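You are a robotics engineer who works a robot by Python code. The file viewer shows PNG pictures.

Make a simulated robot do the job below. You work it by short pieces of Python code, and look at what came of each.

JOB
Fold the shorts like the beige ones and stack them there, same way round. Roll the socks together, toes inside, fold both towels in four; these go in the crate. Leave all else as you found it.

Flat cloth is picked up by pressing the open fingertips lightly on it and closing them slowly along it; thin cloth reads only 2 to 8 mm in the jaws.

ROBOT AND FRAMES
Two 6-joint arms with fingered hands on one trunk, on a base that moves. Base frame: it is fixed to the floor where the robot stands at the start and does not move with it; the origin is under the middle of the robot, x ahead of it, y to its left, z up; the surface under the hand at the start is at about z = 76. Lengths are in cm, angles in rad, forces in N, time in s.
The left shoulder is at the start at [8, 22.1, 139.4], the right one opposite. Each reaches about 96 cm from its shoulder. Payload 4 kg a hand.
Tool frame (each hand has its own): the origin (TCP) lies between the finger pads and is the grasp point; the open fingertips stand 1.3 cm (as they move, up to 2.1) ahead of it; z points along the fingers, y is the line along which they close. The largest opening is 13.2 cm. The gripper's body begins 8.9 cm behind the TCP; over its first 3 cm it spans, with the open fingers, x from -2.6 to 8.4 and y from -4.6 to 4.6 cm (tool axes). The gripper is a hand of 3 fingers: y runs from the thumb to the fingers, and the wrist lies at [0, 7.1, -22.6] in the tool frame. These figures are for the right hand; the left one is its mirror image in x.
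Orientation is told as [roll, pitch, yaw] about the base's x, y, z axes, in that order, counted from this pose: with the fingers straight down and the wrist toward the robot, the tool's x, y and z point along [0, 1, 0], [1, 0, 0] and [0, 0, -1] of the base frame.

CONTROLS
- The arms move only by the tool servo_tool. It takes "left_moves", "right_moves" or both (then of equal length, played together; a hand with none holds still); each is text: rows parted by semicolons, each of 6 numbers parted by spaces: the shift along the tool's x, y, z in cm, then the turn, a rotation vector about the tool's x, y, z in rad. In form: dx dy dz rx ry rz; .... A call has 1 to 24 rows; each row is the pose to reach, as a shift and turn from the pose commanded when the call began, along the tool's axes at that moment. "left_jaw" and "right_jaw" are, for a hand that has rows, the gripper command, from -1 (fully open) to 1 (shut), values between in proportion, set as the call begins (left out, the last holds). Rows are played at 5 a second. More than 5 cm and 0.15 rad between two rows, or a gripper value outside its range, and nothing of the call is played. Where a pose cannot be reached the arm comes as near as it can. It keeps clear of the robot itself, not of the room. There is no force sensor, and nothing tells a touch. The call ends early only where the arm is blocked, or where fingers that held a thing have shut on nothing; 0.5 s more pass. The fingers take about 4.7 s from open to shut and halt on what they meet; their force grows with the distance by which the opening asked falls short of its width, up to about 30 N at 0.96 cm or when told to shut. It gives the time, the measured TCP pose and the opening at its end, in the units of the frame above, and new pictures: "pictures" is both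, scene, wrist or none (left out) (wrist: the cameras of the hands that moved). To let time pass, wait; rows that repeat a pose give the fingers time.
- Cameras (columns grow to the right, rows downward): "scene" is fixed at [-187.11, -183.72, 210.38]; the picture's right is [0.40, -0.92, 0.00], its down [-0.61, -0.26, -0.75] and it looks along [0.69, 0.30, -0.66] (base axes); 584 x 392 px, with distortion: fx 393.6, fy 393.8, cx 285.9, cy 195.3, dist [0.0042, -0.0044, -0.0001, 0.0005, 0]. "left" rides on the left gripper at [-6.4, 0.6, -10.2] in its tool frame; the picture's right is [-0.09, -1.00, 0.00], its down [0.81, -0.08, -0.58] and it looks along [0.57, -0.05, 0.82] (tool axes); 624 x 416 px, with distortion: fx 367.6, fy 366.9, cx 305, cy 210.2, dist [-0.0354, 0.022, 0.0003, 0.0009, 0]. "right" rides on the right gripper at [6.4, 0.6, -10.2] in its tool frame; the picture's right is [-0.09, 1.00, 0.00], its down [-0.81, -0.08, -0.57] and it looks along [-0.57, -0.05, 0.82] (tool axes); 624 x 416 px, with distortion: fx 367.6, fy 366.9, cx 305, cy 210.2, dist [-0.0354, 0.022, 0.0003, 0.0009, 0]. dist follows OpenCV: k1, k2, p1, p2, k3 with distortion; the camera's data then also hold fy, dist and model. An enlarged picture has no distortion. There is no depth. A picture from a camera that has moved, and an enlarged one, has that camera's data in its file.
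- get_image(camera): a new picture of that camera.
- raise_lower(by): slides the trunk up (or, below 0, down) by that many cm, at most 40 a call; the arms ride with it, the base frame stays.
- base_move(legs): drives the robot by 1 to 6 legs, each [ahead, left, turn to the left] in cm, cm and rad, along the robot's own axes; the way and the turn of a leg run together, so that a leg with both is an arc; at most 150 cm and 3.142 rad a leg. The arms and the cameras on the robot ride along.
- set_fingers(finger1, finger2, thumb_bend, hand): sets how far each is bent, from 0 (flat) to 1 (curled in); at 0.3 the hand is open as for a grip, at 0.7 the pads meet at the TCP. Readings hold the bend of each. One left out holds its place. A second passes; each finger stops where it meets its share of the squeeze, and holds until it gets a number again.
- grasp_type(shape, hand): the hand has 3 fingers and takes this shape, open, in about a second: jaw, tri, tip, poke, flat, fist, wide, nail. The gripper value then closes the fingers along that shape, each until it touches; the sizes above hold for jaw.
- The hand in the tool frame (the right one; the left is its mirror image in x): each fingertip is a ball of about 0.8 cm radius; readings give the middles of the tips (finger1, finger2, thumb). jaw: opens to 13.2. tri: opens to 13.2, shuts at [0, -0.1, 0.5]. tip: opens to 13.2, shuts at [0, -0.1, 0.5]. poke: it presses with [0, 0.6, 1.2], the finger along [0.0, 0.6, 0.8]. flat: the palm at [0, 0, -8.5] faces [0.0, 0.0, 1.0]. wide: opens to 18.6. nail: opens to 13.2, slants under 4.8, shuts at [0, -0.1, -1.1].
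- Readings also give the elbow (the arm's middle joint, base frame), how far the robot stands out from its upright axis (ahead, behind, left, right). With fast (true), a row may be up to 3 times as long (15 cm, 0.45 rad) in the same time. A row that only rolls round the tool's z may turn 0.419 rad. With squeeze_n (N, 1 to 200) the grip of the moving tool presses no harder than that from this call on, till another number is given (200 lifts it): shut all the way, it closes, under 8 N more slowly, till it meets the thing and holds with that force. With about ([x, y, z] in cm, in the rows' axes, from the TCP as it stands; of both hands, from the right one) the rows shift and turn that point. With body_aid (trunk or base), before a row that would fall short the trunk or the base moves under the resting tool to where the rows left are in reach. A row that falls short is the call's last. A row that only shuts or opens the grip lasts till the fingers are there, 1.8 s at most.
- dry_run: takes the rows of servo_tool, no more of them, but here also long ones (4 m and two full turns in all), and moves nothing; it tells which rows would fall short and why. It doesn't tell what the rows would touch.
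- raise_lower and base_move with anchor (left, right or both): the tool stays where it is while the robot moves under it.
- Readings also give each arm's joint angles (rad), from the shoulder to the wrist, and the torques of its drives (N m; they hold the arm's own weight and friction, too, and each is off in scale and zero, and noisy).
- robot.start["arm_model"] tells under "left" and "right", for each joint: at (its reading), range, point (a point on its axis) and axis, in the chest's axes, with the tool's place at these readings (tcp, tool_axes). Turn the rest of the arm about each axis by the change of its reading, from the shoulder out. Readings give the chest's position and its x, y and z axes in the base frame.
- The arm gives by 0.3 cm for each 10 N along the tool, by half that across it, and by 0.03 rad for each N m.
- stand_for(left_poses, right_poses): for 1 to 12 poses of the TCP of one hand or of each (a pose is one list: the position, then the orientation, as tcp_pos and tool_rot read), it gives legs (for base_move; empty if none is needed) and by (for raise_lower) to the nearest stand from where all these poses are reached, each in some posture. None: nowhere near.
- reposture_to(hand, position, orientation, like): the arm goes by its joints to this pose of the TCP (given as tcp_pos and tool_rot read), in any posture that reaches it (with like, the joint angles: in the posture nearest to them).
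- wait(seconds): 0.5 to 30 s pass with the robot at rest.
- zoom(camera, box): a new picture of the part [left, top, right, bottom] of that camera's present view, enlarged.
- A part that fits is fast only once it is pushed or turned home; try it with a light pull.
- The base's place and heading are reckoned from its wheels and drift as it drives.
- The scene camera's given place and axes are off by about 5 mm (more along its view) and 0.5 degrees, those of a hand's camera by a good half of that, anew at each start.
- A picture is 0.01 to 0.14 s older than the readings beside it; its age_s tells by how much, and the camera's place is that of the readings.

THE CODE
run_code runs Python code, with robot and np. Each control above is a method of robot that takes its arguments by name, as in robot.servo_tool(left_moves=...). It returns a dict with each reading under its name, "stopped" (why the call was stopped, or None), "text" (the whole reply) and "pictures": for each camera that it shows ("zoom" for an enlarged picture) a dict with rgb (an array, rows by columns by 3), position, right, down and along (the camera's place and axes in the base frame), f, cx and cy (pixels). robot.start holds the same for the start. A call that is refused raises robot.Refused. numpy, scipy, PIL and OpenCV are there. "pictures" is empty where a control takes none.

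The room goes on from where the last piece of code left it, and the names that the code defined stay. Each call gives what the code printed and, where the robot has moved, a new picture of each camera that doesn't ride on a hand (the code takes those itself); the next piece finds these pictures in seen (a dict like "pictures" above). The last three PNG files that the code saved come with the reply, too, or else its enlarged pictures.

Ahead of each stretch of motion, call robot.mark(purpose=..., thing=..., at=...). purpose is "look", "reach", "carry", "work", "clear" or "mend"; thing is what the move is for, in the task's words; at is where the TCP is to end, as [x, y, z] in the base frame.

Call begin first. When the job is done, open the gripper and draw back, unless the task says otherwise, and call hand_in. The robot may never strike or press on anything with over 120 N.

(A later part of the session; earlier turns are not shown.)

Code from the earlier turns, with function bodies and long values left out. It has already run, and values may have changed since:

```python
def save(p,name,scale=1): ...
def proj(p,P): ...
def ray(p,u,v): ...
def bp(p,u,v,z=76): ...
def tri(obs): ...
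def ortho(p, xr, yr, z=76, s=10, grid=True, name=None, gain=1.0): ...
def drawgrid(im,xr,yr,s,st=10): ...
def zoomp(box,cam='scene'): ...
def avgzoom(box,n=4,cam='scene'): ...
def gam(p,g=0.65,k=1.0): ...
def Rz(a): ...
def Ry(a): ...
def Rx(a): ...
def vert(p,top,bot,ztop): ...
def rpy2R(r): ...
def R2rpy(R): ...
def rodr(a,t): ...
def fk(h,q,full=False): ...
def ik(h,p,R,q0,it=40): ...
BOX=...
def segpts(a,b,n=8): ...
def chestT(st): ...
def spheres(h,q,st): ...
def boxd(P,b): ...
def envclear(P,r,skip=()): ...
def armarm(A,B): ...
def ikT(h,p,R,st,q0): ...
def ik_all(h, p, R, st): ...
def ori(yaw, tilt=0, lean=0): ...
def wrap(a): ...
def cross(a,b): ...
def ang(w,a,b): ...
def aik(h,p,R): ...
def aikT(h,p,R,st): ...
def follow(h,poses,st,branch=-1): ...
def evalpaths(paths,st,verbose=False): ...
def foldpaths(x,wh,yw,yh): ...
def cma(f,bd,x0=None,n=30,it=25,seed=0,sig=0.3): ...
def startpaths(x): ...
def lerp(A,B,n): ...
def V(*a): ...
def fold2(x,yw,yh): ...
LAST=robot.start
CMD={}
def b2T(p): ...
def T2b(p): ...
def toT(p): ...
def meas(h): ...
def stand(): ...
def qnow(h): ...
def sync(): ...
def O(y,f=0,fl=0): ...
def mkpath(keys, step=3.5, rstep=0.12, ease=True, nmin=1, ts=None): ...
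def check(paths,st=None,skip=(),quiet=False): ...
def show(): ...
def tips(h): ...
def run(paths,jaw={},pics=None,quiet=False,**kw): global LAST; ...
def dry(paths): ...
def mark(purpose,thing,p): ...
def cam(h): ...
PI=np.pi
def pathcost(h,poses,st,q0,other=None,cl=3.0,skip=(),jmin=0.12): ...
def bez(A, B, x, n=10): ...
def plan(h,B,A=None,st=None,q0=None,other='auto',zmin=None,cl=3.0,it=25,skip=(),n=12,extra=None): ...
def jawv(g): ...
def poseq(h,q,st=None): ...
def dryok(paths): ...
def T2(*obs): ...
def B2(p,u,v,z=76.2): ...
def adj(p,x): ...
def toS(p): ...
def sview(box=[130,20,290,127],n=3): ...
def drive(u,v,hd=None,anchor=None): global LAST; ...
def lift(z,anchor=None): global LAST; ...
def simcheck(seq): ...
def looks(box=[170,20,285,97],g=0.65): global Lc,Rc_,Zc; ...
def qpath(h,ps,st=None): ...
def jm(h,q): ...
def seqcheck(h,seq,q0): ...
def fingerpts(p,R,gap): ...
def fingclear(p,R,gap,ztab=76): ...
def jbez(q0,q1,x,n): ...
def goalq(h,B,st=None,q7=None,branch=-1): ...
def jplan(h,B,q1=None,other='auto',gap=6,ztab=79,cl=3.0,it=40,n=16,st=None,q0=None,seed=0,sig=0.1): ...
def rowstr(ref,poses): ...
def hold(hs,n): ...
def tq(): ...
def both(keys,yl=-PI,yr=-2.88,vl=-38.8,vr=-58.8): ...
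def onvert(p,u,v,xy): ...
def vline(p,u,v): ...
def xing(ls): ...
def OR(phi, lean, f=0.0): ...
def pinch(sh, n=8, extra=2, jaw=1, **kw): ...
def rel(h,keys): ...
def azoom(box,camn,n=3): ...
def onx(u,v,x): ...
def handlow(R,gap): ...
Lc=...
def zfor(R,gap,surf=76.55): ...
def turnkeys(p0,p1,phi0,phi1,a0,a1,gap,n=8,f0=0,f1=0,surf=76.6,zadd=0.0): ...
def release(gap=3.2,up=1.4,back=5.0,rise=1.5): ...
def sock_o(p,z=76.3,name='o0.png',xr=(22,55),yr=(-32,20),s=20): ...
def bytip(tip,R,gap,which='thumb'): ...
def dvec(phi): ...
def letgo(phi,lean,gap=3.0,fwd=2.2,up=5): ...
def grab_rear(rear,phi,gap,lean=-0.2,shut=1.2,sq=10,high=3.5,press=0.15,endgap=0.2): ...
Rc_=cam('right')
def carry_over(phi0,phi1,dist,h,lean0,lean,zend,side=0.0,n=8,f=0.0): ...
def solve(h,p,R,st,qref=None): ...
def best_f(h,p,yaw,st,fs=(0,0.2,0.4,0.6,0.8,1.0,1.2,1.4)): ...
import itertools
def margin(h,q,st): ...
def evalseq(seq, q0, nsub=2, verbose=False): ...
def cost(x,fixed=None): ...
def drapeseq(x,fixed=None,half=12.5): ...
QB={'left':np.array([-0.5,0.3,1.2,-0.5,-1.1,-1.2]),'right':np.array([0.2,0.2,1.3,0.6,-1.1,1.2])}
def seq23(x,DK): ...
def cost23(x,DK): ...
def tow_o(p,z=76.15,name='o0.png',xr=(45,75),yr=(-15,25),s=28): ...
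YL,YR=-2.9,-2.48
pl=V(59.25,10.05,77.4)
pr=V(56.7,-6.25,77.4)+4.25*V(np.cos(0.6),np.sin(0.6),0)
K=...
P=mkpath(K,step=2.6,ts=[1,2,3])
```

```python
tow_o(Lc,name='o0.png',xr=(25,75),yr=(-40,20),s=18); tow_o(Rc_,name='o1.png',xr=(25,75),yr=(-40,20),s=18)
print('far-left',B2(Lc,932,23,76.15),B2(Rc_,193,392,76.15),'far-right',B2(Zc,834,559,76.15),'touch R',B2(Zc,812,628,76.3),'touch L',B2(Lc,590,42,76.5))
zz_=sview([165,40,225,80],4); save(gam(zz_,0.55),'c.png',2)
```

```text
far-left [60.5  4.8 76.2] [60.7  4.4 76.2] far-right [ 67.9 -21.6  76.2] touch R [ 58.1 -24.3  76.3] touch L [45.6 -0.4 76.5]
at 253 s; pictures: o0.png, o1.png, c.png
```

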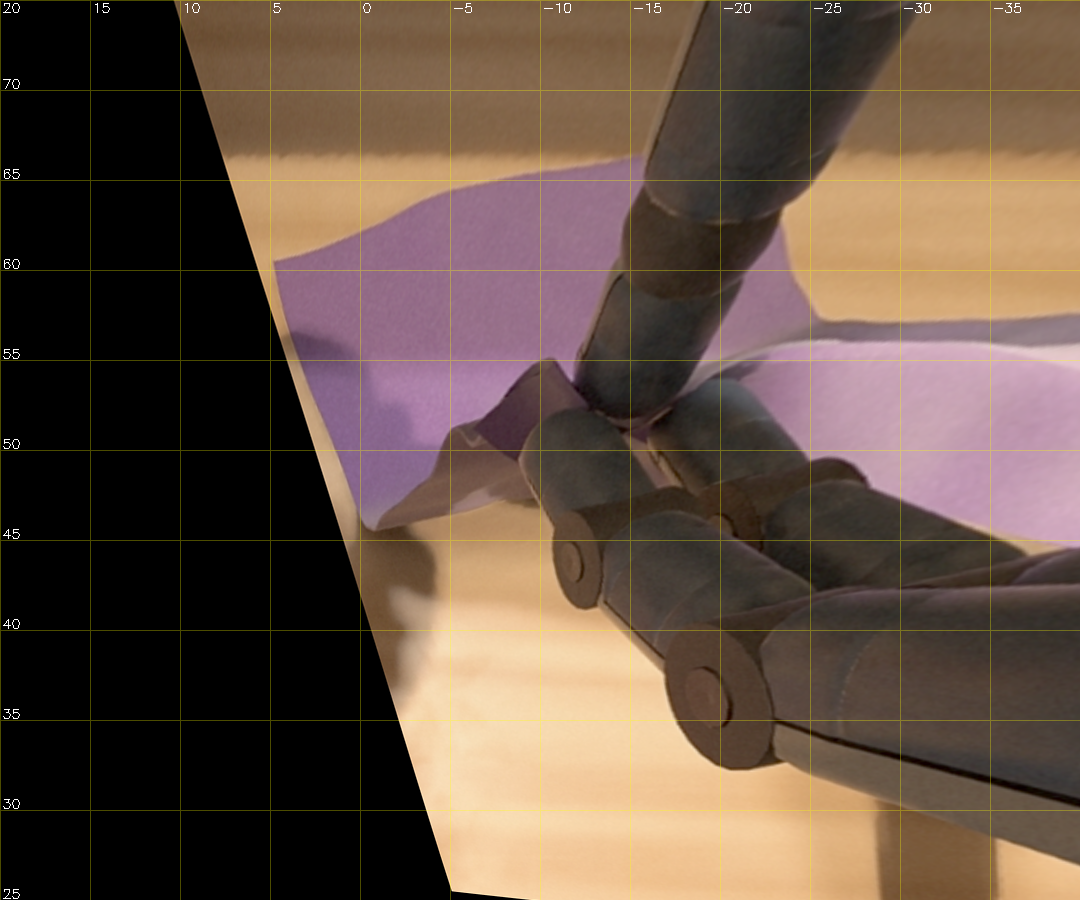

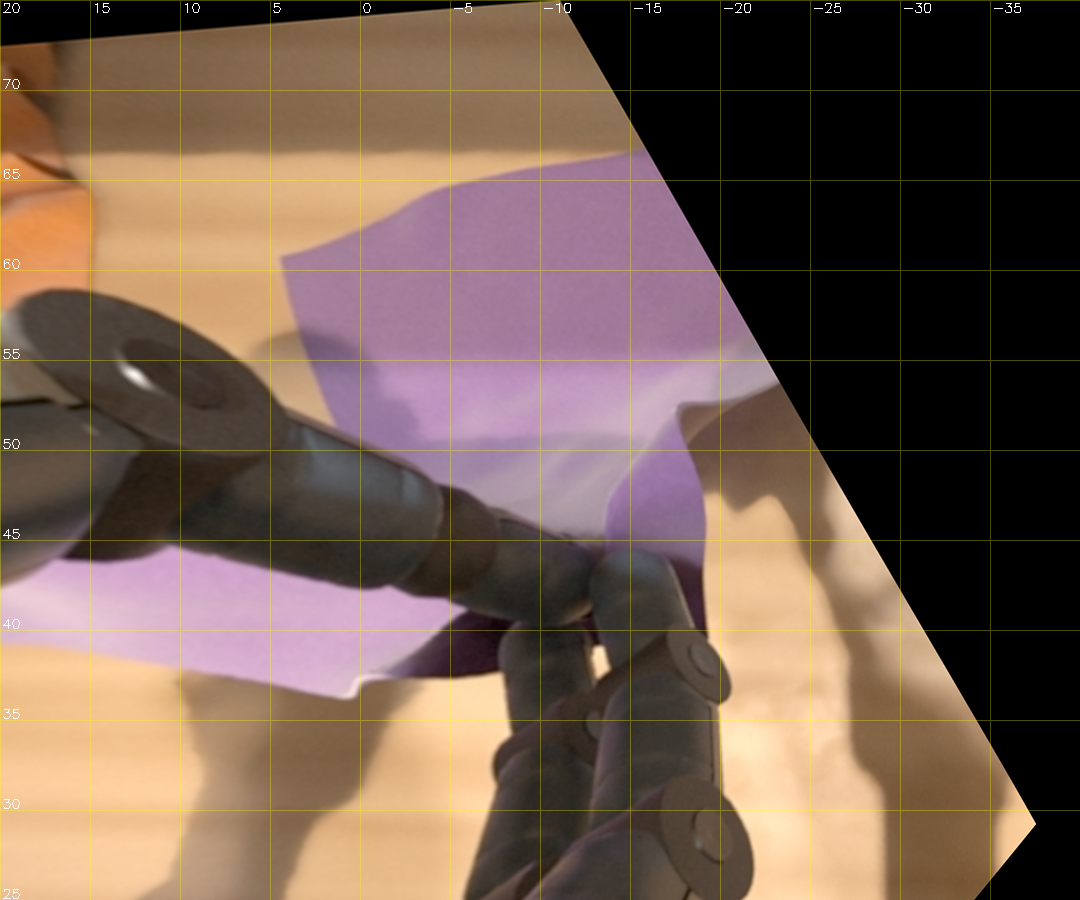

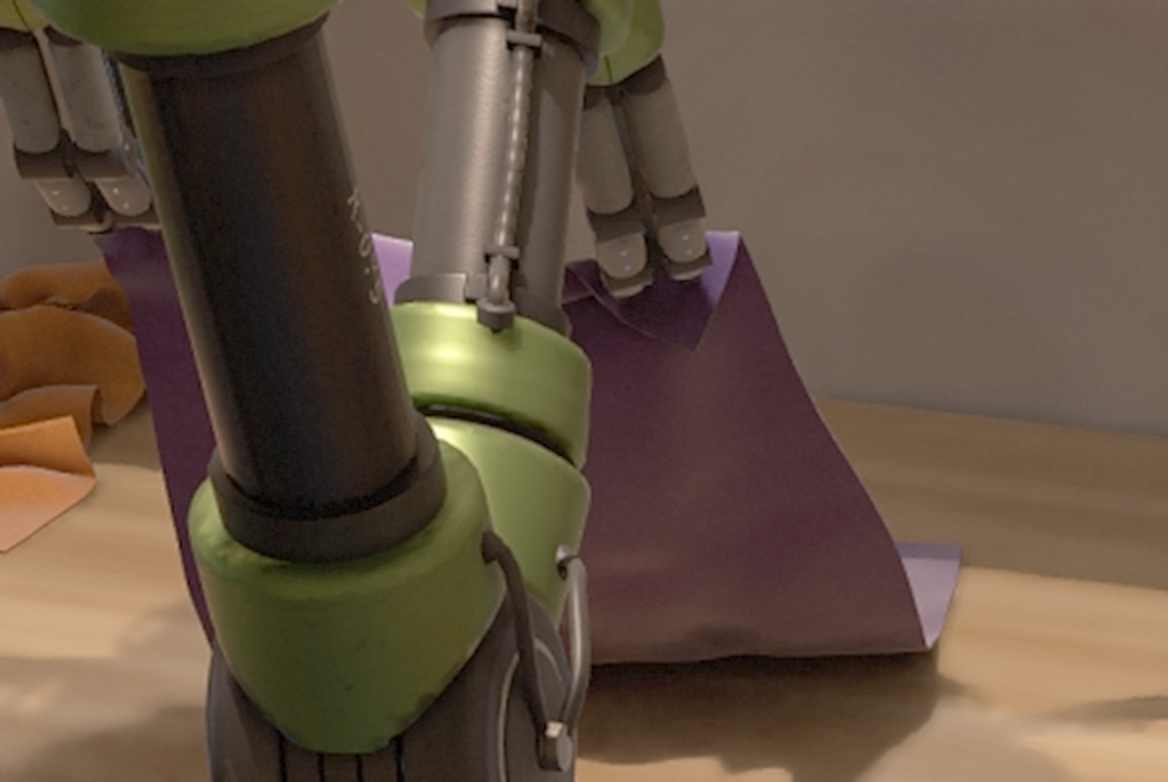

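```python
def pinch2(uc,vc,psi,sp=13.5,z=77.6,dy=(0,0),f=0):
    a=V(np.cos(psi),np.sin(psi),0); c=V(uc,vc,z)
    return {'left':(c-a*sp/2,O(-PI/2+psi+dy[0],f)),'right':(c+a*sp/2,O(-PI/2+psi+dy[1],f))}
for st0 in [(-6.2,-8,-0.144),(-6.2,-16,0),(-6.2,-24,0.1)]:
  print(st0)
  for psi in (0.1,-0.15,-0.4,-0.6):
    res=[]
    for uc,vc,zt in itertools.product((38,43,48),(-24,-18,-12,-6,0),(135,145)):
        w,t,_=evalseq([((*st0,zt),pinch2(uc,vc,psi))],QB); res.append((round(w,1),uc,vc,zt))
    print('  ',psi,sorted(res,reverse=True)[:7])
evalseq([((-6.2,-8,-0.144,135),pinch2(43,-10,-0.4))],QB,verbose=True);
```

```text
(-6.2, -8, -0.144)
   0.1 [(-0.7, 38, 0, 145), (-0.8, 43, -6, 145), (-2.1, 48, 0, 135), (-2.1, 43, -12, 145), (-2.2, 38, -6, 145), (-2.8, 43, -18, 145), (-2.8, 43, -24, 145)]
   -0.15 [(1.3, 43, 0, 145), (0.9, 38, 0, 145), (0.6, 48, -12, 145), (0.1, 43, -6, 145), (-0.3, 43, 0, 135), (-0.3, 38, -6, 145), (-0.4, 48, 0, 135)]
   -0.4 [(2.7, 38, 0, 145), (2.6, 43, 0, 145), (2.3, 38, 0, 135), (2.0, 48, -6, 145), (2.0, 43, 0, 135), (1.7, 48, 0, 135), (1.7, 38, -6, 145)]
   -0.6 [(4.1, 48, 0, 145), (4.1, 38, 0, 135), (4.0, 43, 0, 145), (3.7, 43, 0, 135), (3.4, 48, 0, 135), (3.4, 38, 0, 145), (3.3, 38, -6, 145)]
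(-6.2, -16, 0)
   0.1 [(0.7, 38, 0, 145), (0.1, 43, -6, 145), (-0.7, 48, 0, 135), (-0.8, 38, -6, 145), (-1.0, 48, -18, 145), (-1.0, 38, 0, 135), (-1.4, 43, 0, 135)]
   -0.15 [(2.3, 43, 0, 145), (2.1, 38, 0, 145), (1.5, 38, 0, 135), (1.1, 43, 0, 135), (1.1, 43, -6, 145), (1.1, 38, -6, 145), (0.9, 48, 0, 135)]
   -0.4 [(4.0, 38, 0, 145), (3.7, 43, 0, 145), (3.7, 38, 0, 135), (3.2, 43, 0, 135), (3.0, 38, -6, 145), (2.9, 48, 0, 135), (2.8, 48, -6, 145)]
   -0.6 [(4.3, 48, 0, 145), (4.3, 48, 0, 135), (4.3, 43, 0, 145), (4.3, 43, 0, 135), (4.3, 38, 0, 145), (4.3, 38, 0, 135), (4.3, 38, -6, 145)]
(-6.2, -24, 0.1)
   0.1 [(0.8, 38, -6, 145), (0.6, 38, 0, 135), (0.4, 43, 0, 135), (-0.2, 43, -12, 145), (-0.3, 48, -18, 145), (-0.5, 38, -6, 135), (-0.6, 38, -12, 145)]
   -0.15 [(3.3, 38, 0, 145), (2.6, 38, 0, 135), (2.3, 43, -6, 145), (2.3, 38, -6, 145), (2.2, 43, 0, 135), (2.1, 48, 0, 135), (1.9, 38, -6, 135)]
   -0.4 [(4.3, 43, 0, 145), (4.3, 38, 0, 145), (4.3, 38, 0, 135), (4.2, 43, 0, 135), (4.2, 38, -6, 145), (4.1, 38, -6, 135), (4.0, 48, 0, 135)]
   -0.6 [(4.3, 48, 0, 135), (4.3, 48, -6, 145), (4.3, 48, -6, 135), (4.3, 43, 0, 145), (4.3, 43, -6, 145), (4.3, 43, -6, 135), (4.3, 43, -12, 145)]
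[37. -7. 78.] 0.4 {'left': (0.08, (5.4, ('lampB', 0)), [-0.6, 0.0, 1.7, -0.7, -1.9, -1.4]), 'right': (0.75, (5.5, ('shelf', 14)), [-0.4, 0.3, 1.4, 0.6, -1.3, 2.2]), 'aa': 0.4}
at 253 s; pictures: none, as the robot has not moved
```

```python
def pair(u,vc,z,f,psi=0,sp=21,yl=None,yr=None):
    n=V(-np.sin(psi),np.cos(psi),0); c=V(u,vc,z)
    return {'left':(c+n*sp/2,O(YL if yl is None else yl,f)),'right':(c-n*sp/2,O(YR if yr is None else yr,f))}
q0={h:qnow(h) for h in('left','right')}
for zt in (145,149):
  for vc in (-12.5,-17,-22):
    st=(-6.2,-8,-0.144,zt)
    seq=[(st,pair(41.5,-12.5,99+zt-135,0.25))]+[(st,pair(u,vc,z,f)) for u,z,f in [(38,104,0.2),(31,95,0.15),(38,89,0.1),(45,81,0),(50,78,0)]]
    print(zt,vc,evalseq(seq,q0,nsub=2)[:2])
evalseq(seq,q0,nsub=1,verbose=True)
res=[]
for bu,bv,hd,zt,vc in itertools.product((-6,-2),(-20,-26,-32,-38),(0,0.2,0.4,0.6),(147,),(-12.5,-18)):
    w,t,_=evalseq([((bu,bv,hd,zt),pinch2(41,vc,0,15.5))],QB); res.append((round(w,1),bu,bv,hd,zt,vc))
print(sorted(res,reverse=True)[:20])
```

```text
145 -12.5 (-1.0, 11.07104619801681)
145 -17 (1.7, 3.3148615830740895)
145 -22 (3.38513841692591, 0.6148615830740898)
149 -12.5 (-3.0, 19.41486158307409)
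149 -17 (-0.6, 9.414861583074089)
149 -22 (3.3, 1.31486158307409)
[ 42.  -2. 113.] 3.4 {'left': (0.17, (8.3, ('lampB', 2)), [-0.5, -0.0, 2.4, -0.6, -1.6, -2.5]), 'right': (0.24, (9.4, ('shelf', 21)), [-0.3, 0.0, 2.3, 0.3, -1.5, 2.7]), 'aa': 11.8}
[ 38. -12. 104.] 6.7 {'left': (0.44, (8.2, ('lampB', 2)), [-0.7, -0.0, 2.1, -0.8, -1.6, -2.2]), 'right': (0.33, (9.3, ('shelf', 21)), [0.1, -0.1, 2.2, 0.5, -1.4, 2.3]), 'aa': 11.8}
[ 31. -12.  95.] 3.3 {'left': (0.51, (3.3, ('lampB', 6)), [-0.9, -0.2, 2.0, -0.8, -1.5, -1.9]), 'right': (0.2, (15.7, ('shelf', 19)), [0.1, -0.4, 2.2, 0.6, -1.2, 2.2]), 'aa': 11.8}
[ 38. -12.  89.] 7.6 {'left': (0.73, (7.6, ('lampB', 6)), [-0.7, -0.1, 1.7, -0.7, -1.3, -2.0]), 'right': (0.64, (11.3, ('shelf', 19)), [0.0, -0.2, 1.8, 0.6, -1.1, 2.2]), 'aa': 11.8}
[ 45. -12.  81.] 8.2 {'left': (0.97, (9.4, ('shelf', 14)), [-0.5, 0.1, 1.3, -0.6, -1.0, -2.0]), 'right': (0.88, (8.2, ('shelf', 14)), [-0.0, 0.1, 1.3, 0.6, -1.0, 2.1]), 'aa': 11.8}
[ 50. -12.  78.] 6.2 {'left': (0.94, (7.0, ('shelf', 14)), [-0.5, 0.3, 1.0, -0.7, -0.9, -2.0]), 'right': (0.94, (6.2, ('shelf', 14)), [-0.0, 0.3, 1.0, 0.7, -0.9, 2.0]), 'aa': 11.8}
[(4.5, -2, -38, 0.2, 147, -12.5), (4.0, -2, -38, 0.4, 147, -12.5), (3.9, -6, -38, 0.4, 147, -12.5), (3.7, -2, -38, 0.6, 147, -12.5), (3.7, -6, -38, 0.2, 147, -18), (3.6, -6, -26, 0, 147, -12.5), (3.5, -6, -32, 0.2, 147, -12.5), (3.4, -2, -32, 0.2, 147, -12.5), (3.4, -2, -38, 0.2, 147, -18), (3.4, -6, -38, 0.6, 147, -12.5), (3.1, -2, -38, 0.4, 147, -18), (3.0, -2, -32, 0.4, 147, -12.5), (2.8, -6, -38, 0.4, 147, -18), (2.7, -2, -38, 0.6, 147, -18), (2.6, -2, -32, 0.6, 147, -12.5), (2.6, -6, -32, 0.4, 147, -12.5), (2.5, -2, -32, 0, 147, -18), (2.4, -2, -26, 0, 147, -12.5), (2.2, -6, -38, 0.6, 147, -18), (2.0, -2, -32, 0.2, 147, -18)]
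at 253 s; pictures: none, as the robot has not moved
```

```python
c=sview([20,0,230,140],4); save(gam(c,0.5),'c.png',2)
print(LAST['left_elbow'],LAST['right_elbow']); 
for k in ('lampA','lampB','lampC'): 
    b=np.array(BOX[k]); print(k,proj(c,b.mean(0)[None])*2)
```

```text
[5.2, 12.1, 97.4] [8.2, -29.7, 97.7]
lampA [[276.619 193.27 ]]
lampB [[274.295 181.023]]
lampC [[247.07  151.911]]
at 253 s; pictures: c.png
```

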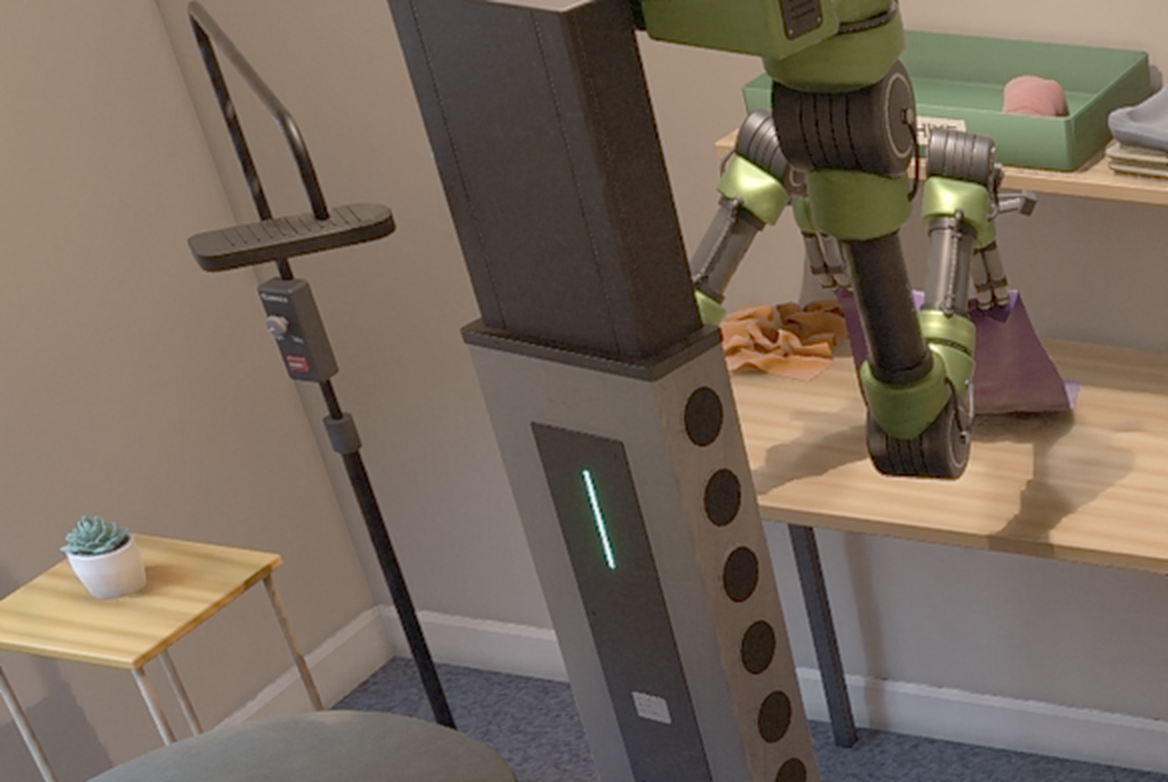

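```python
mark('work','purple towel',V(43,-9.5,111))
lift(145)
k1=pair(42.5,-17,110.5,0.25,-0.08,21.2); k2=pair(42.5,-21.5,110.5,0.25,-0.15,21.4)
P=mkpath({h:[k1[h],k2[h]] for h in k1},step=2.0); check(P)
if dryok(P): run(P)
looks([165,25,255,85]); save(gam(Lc,0.55),'l.png',2); save(gam(Rc_,0.55),'r.png',2)
```

```text
left [ 41.4   -2.08 108.92] err [0. 0. 0.] [0. 0. 0.] gap 0.0 tipsZ [107.38 107.6  107.94]
right [ 41.51 -23.09 108.78] err [0. 0. 0.] [0. 0. 0.] gap 0.0 tipsZ [107.61 107.11 107.75]
stand [ -6.193  -8.081  -0.144 144.98 ] t 255.4 stopped None
n 5 {'left': "jm 0.19@0 env (5.5, ('shelf', 21))@4 dq 0.06 qend [-0.61, 0.17, 2.19, -0.72, -1.66, -2.46]", 'right': "jm 0.21@4 env (7.2, ('shelf', 21))@0 dq 0.07 qend [0.02, 0.06, 2.35, 0.53, -1.63, 2.51]"} armarm 11.9@0
left [ 44.11 -10.87 110.58] err [0.01 0.05 0.08] [ 0.    -0.    -0.001] gap 0.0 tipsZ [109.04 109.26 109.6 ]
right [ 40.88 -31.97 110.61] err [-0.03  0.11  0.11] [-0.001 -0.004 -0.   ] gap 0.0 tipsZ [109.46 108.92 109.58]
stand [ -6.182  -8.144  -0.144 144.98 ] t 258.0 stopped None
at 258 s; pictures: scene, z.png, l.png, r.png
```

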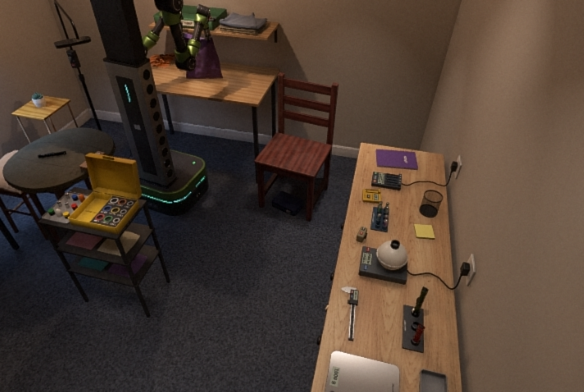

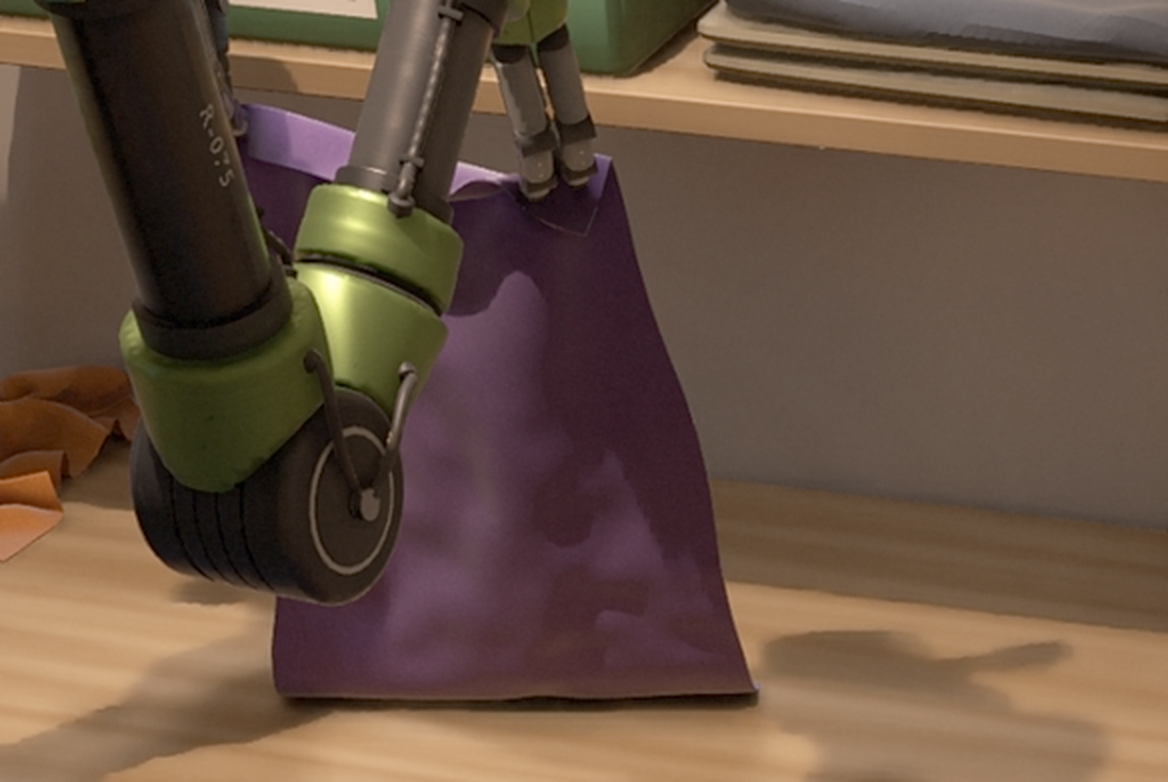

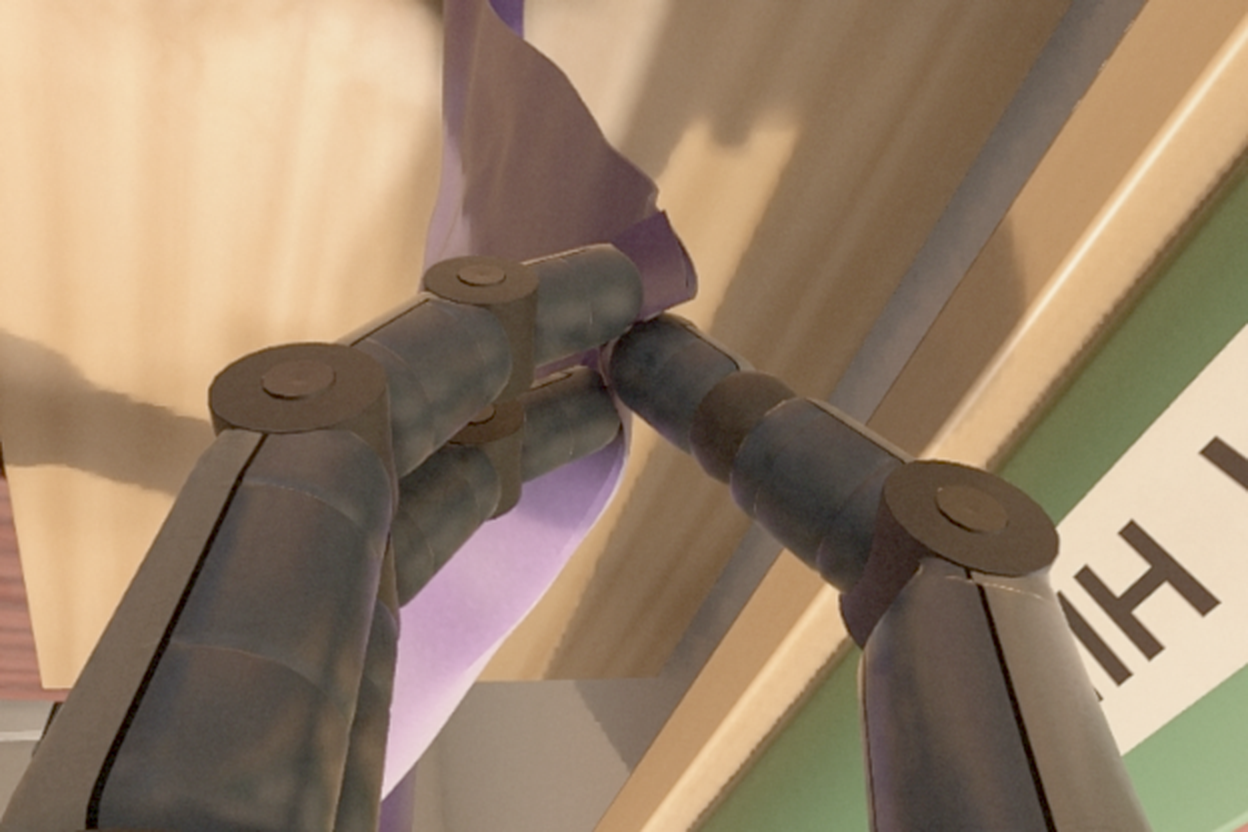

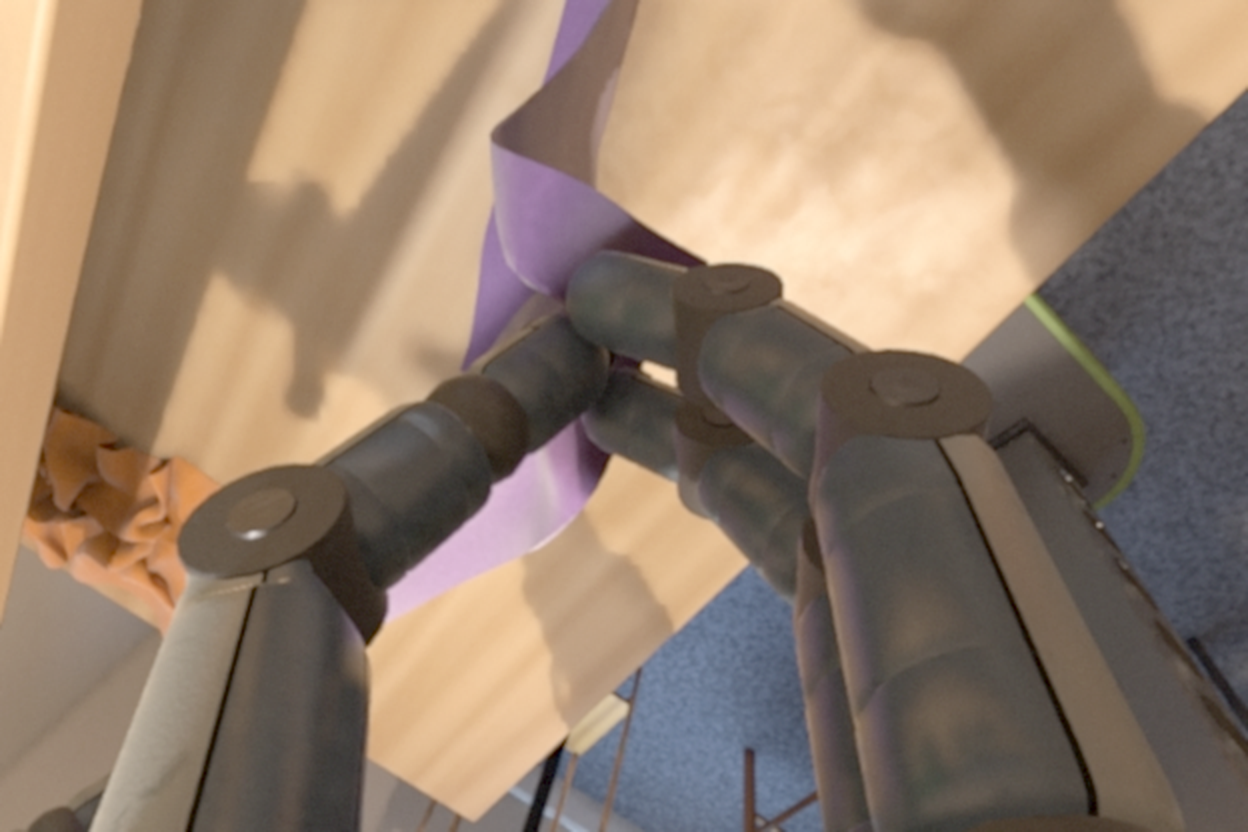

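```python
print('bend L',B2(Zc,280,697,76.3),'R',B2(Zc,755,693,76.3),'R tip',B2(Zc,760,688,76.15))
print('far edge R cam',[B2(Rc_,*p,76.15) for p in [(464,365),(495,205),(546,82),(565,0)]],'L cam',[B2(Lc,*p,76.15) for p in [(524,0),(523,38),(445,0),(443,130)]])
a=np.zeros(0)
tow_o(Rc_,name='o1.png',xr=(25,65),yr=(-45,5),s=20)
```

```text
bend L [43.9 -8.9 76.3] R [ 52.1 -35.4  76.3] R tip [ 53.1 -35.3  76.2]
far edge R cam [array([47.5, -9.2, 76.2]), array([ 51.1, -20.4,  76.2]), array([ 52. , -28.4,  76.2]), array([ 53.3, -32.6,  76.2])] L cam [array([ 47.5, -10. ,  76.2]), array([ 48. , -11.8,  76.2]), array([ 43.6, -11.2,  76.2]), array([ 44.8, -17.7,  76.2])]
at 258 s; pictures: o1.png
```

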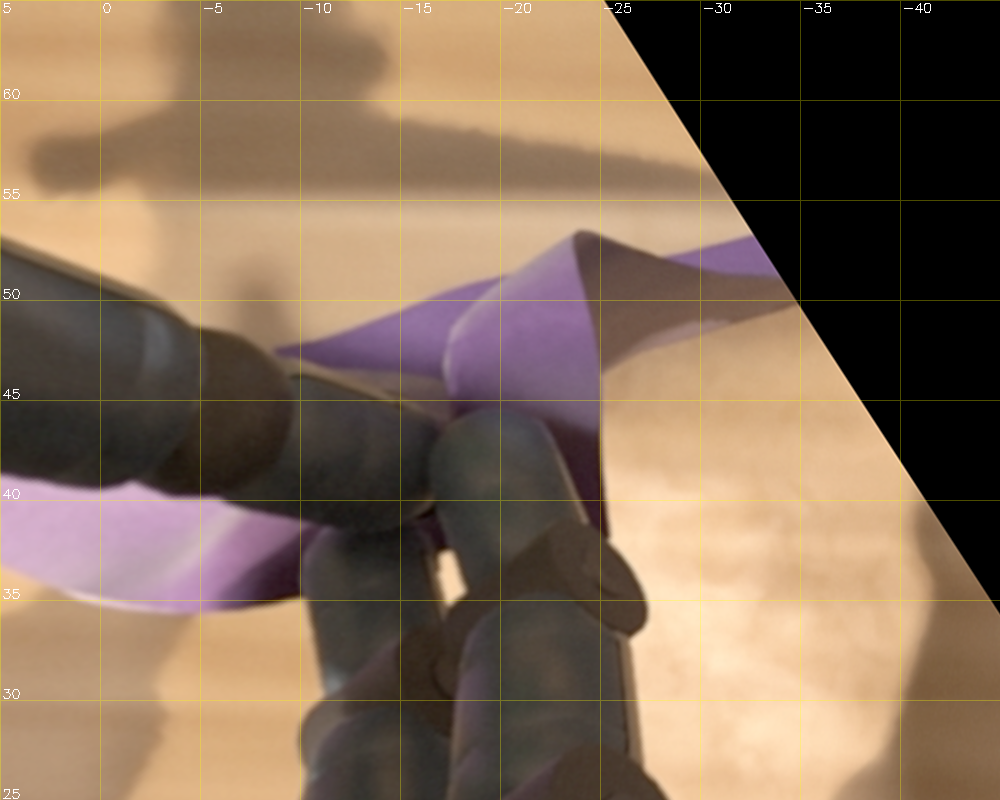

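```python
q0={h:qnow(h) for h in('left','right')}
def foldkeys(vc,psi,ub,sp=21.3):
    a=V(np.cos(psi),np.sin(psi),0); out=[]
    for s,z,f in [(-11.5,110,0.2),(-15,103,0.15),(-19.5,95,0.1),(-13,89,0.05),(-7,82,0),(-3.8,78,0)]:
        c=V(ub,vc,0)+a*s; out.append(pair(c[0],c[1],z,f,psi,sp))
    return out
for zt in (145,150):
  for vc,psi in [(-22,0),(-22,-0.1),(-24,-0.1),(-26,-0.1)]:
    st=(-6.2,-8,-0.144,zt); seq=[(st,k) for k in foldkeys(vc,psi,47)]
    print(zt,vc,psi,evalseq(seq,q0,nsub=1)[:2])
st=(-6.2,-8,-0.144,145); evalseq([(st,k) for k in foldkeys(-23,-0.05,47)],q0,nsub=1,verbose=True)
res=[]
for bu,bv,hd,zt in itertools.product((-8,-6,-3),(-14,-18,-22,-26,-30),(-0.144,0,0.15),(145,150,155)):
    st=(bu,bv,hd,zt)
    w1=evalseq([(st,k) for k in foldkeys(-22,-0.1,47)],q0,nsub=1)[0]; w2=evalseq([(st,pinch2(37,-21,-0.1,15.5))],QB)[0]
    res.append((round(min(w1,w2),1),round(w1,1),round(w2,1),st))
print(sorted(res,reverse=True)[:8])
```

```text
145 -22 0 (1.8971055264185832, 5.004037169238437)
145 -22 -0.1 (1.2281947472139354, 5.700362363896298)
145 -24 -0.1 (1.2634545721486858, 6.795424572028295)
145 -26 -0.1 (0.34204628595105363, 7.113615671538397)
150 -22 0 (1.6, 2.9037901913493545)
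150 -22 -0.1 (0.5, 4.631537155795522)
150 -24 -0.1 (0.7929912385002041, 4.116961871152456)
150 -26 -0.1 (-0.37141020738571057, 4.9859840480101285)
[ 36. -12. 110.] 1.7 {'left': (0.2, (8.2, ('lampB', 1)), [-0.8, 0.1, 2.3, -0.8, -1.8, -2.4]), 'right': (0.08, (13.2, ('shelf', 21)), [0.1, -0.0, 2.5, 0.6, -1.7, 2.5]), 'aa': 12.1}
[ 33. -12. 103.] 2.7 {'left': (0.27, (7.2, ('lampB', 1)), [-0.8, -0.1, 2.3, -0.8, -1.7, -2.2]), 'right': (0.13, (15.3, ('shelf', 19)), [0.1, -0.2, 2.4, 0.6, -1.6, 2.4]), 'aa': 12.1}
[ 28. -11.  95.] 1.7 {'left': (0.36, (4.6, ('lampB', 5)), [-0.9, -0.2, 2.2, -0.8, -1.7, -2.0]), 'right': (0.09, (19.2, ('shelf', 19)), [0.1, -0.4, 2.3, 0.6, -1.4, 2.2]), 'aa': 12.1}
[ 35. -12.  89.] 6.9 {'left': (0.57, (6.9, ('lampB', 1)), [-0.7, -0.1, 1.9, -0.7, -1.4, -2.0]), 'right': (0.45, (14.6, ('shelf', 19)), [0.1, -0.2, 2.0, 0.6, -1.3, 2.2]), 'aa': 12.1}
[ 41. -12.  82.] 7.7 {'left': (0.78, (7.7, ('lampB', 1)), [-0.6, 0.0, 1.6, -0.6, -1.2, -2.1]), 'right': (0.82, (13.1, ('shelf', 14)), [0.0, -0.1, 1.7, 0.6, -1.2, 2.2]), 'aa': 12.1}
[ 44. -12.  78.] 8.3 {'left': (0.92, (8.3, ('lampB', 1)), [-0.6, 0.1, 1.3, -0.6, -1.1, -2.0]), 'right': (0.89, (9.4, ('table', 18)), [0.0, 0.0, 1.4, 0.6, -1.0, 2.1]), 'aa': 12.1}
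[(2.7, 2.8, 2.7, (-8, -22, 0.15, 155)), (2.7, 2.7, 4.0, (-8, -22, 0, 155)), (2.0, 2.1, 2.0, (-8, -22, -0.144, 150)), (1.7, 2.2, 1.7, (-6, -14, 0, 155)), (1.6, 1.6, 3.3, (-6, -22, 0, 155)), (1.6, 1.6, 1.9, (-3, -18, 0, 155)), (1.3, 1.3, 2.4, (-6, -22, 0.15, 155)), (1.3, 1.3, 1.5, (-6, -22, -0.144, 150))]
at 258 s; pictures: none, as the robot has not moved
```

```python
ks=[pair(41.3,-21.8,112.6,0.3,-0.1,21.4),pair(38,-22,109.8,0.25,-0.05,21.4),pair(33.5,-22,103,0.15,0,21.4),pair(28.8,-22,95.6,0.05,0,21.4)]
P=mkpath({h:[k[h] for k in ks] for h in ks[0]},step=1.8,ts=[1.2,2.4,4.4,6.6]); check(P)
if dryok(P):
    mark('work','purple towel',ks[-1]['left'][0]); run(P)
looks([165,40,240,90]); tow_o(Lc,name='o0.png',xr=(20,58),yr=(-45,5),s=20); tow_o(Rc_,name='o1.png',xr=(20,58),yr=(-45,5),s=20)
```

```text
n 17 {'left': "jm 0.27@6 env (5.5, ('lampB', 5))@16 dq 0.04 qend [-0.87, -0.18, 2.16, -0.7, -1.67, -2.07]", 'right': "jm 0.13@6 env (8.9, ('shelf', 21))@0 dq 0.04 qend [0.1, -0.34, 2.3, 0.55, -1.45, 2.3]"} armarm 12.0@0
left [ 28.81 -11.19  95.72] err [0.01 0.11 0.12] [-0.005 -0.002  0.   ] gap 0.0 tipsZ [94.27 94.43 94.57]
right [ 28.81 -32.64  95.66] err [0.01 0.06 0.06] [-0.002 -0.007  0.001] gap 0.0 tipsZ [94.42 94.23 94.5 ]
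stand [ -6.319  -8.113  -0.144 144.99 ] t 262.1 stopped None
at 262 s; pictures: scene, z.png, o0.png, o1.png
```

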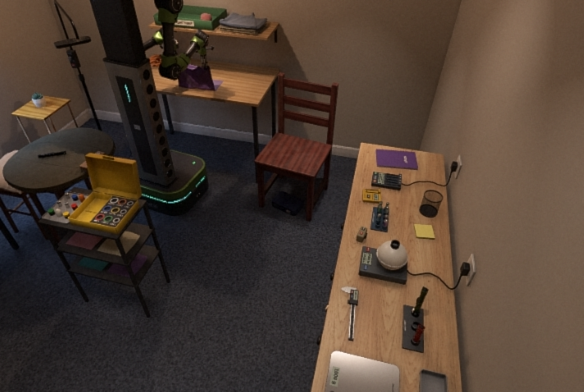

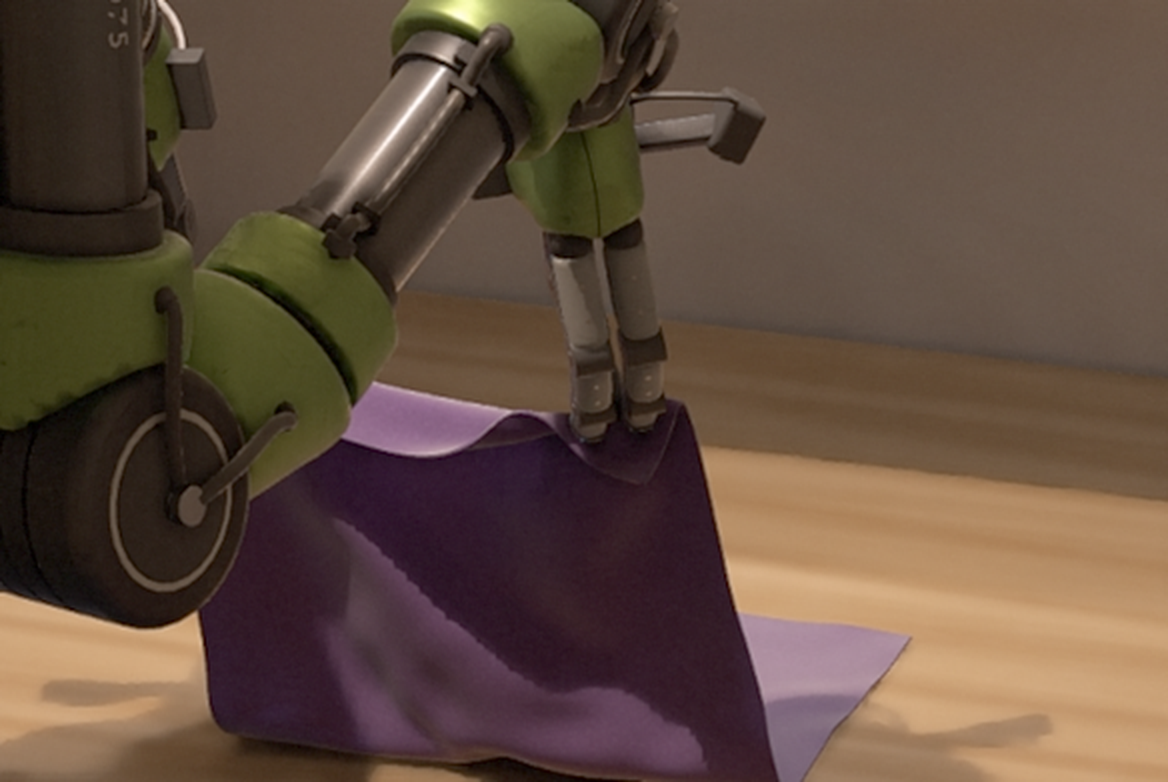

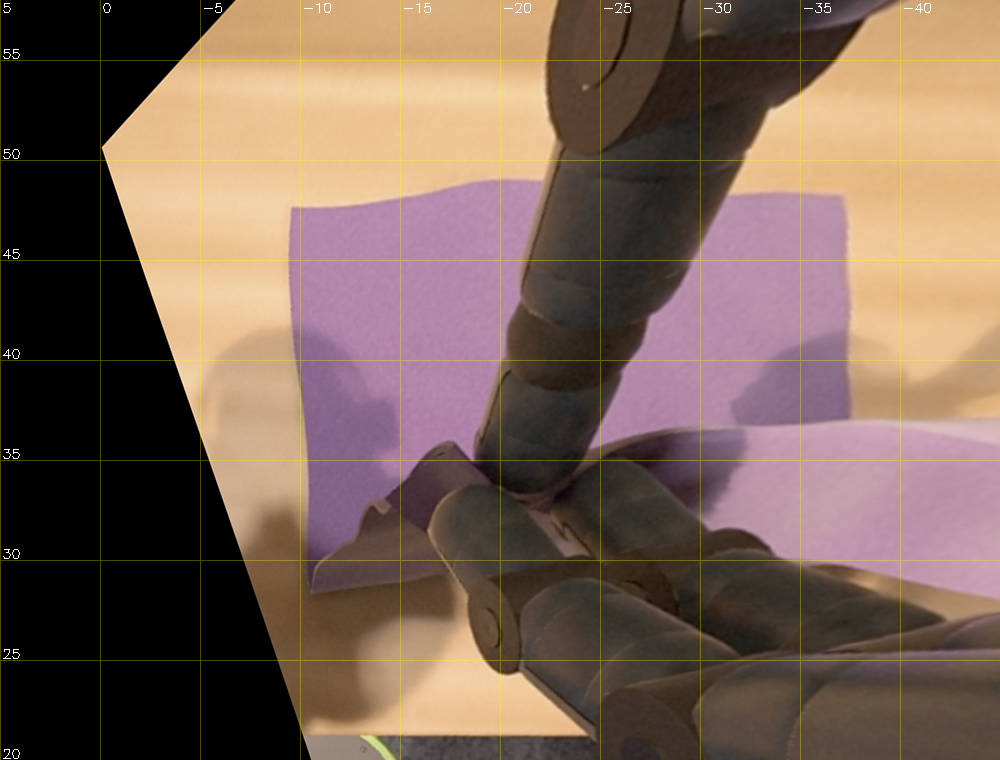

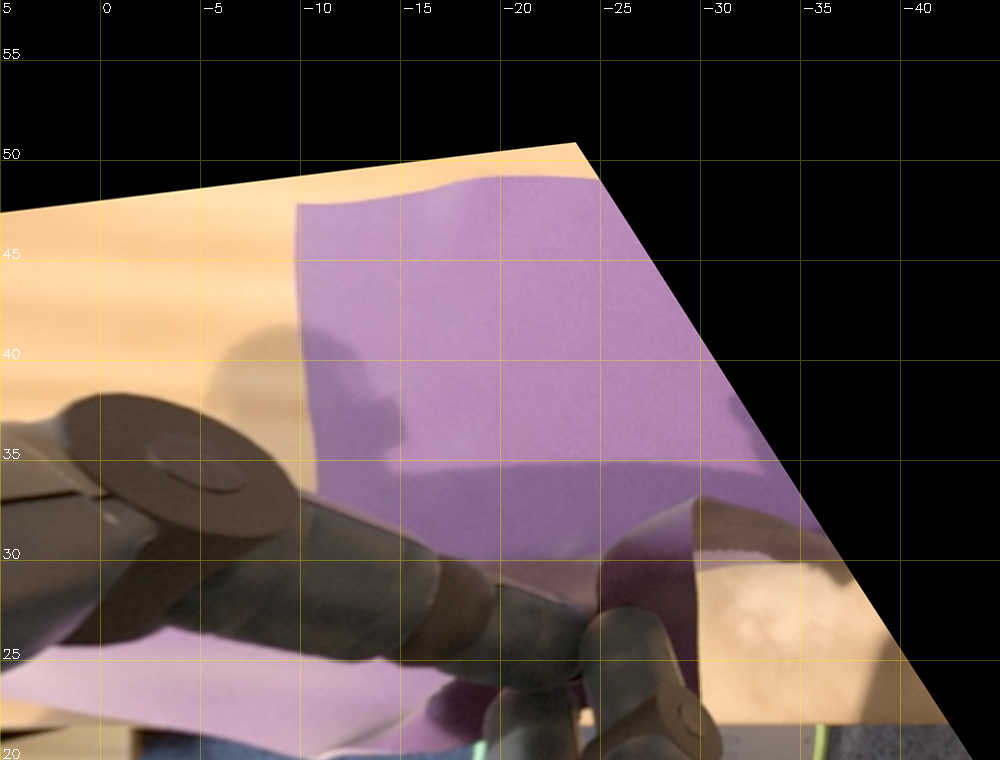

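```python
ks=[pair(34.3,-22.6,93.3,0.03,0.01,21.5),pair(39.8,-23,88.4,0,0.015,21.5),pair(43,-23.15,83,-0.03,0.015,21.5),pair(44.0,-23.15,79.0,-0.08,0.015,21.5)]
P=mkpath({h:[k[h] for k in ks] for h in ks[0]},step=1.8); check(P)
if dryok(P):
    mark('work','purple towel',ks[-1]['left'][0]); run(P)
looks([165,55,240,97]); save(gam(Lc,0.6),'l.png',2); save(gam(Rc_,0.6),'r.png',2)
```

```text
n 14 {'left': "jm 0.36@0 env (6.1, ('lampB', 5))@0 dq 0.08 qend [-0.52, 0.15, 1.34, -0.54, -1.15, -2.1]", 'right': "jm 0.30@0 env (8.1, ('shelf', 14))@12 dq 0.08 qend [0.02, 0.13, 1.36, 0.54, -1.12, 2.18]"} armarm 12.2@0
left [ 43.79 -12.39  79.11] err [-0.05  0.02  0.11] [-0.     0.001  0.   ] gap 0.0 tipsZ [77.75 77.84 77.86]
right [ 44.25 -33.75  79.12] err [0.09 0.14 0.12] [-0.003 -0.008  0.002] gap 0.0 tipsZ [77.82 77.81 77.89]
stand [ -6.096  -8.177  -0.144 144.98 ] t 265.7 stopped None
at 266 s; pictures: scene, z.png, l.png, r.png
```

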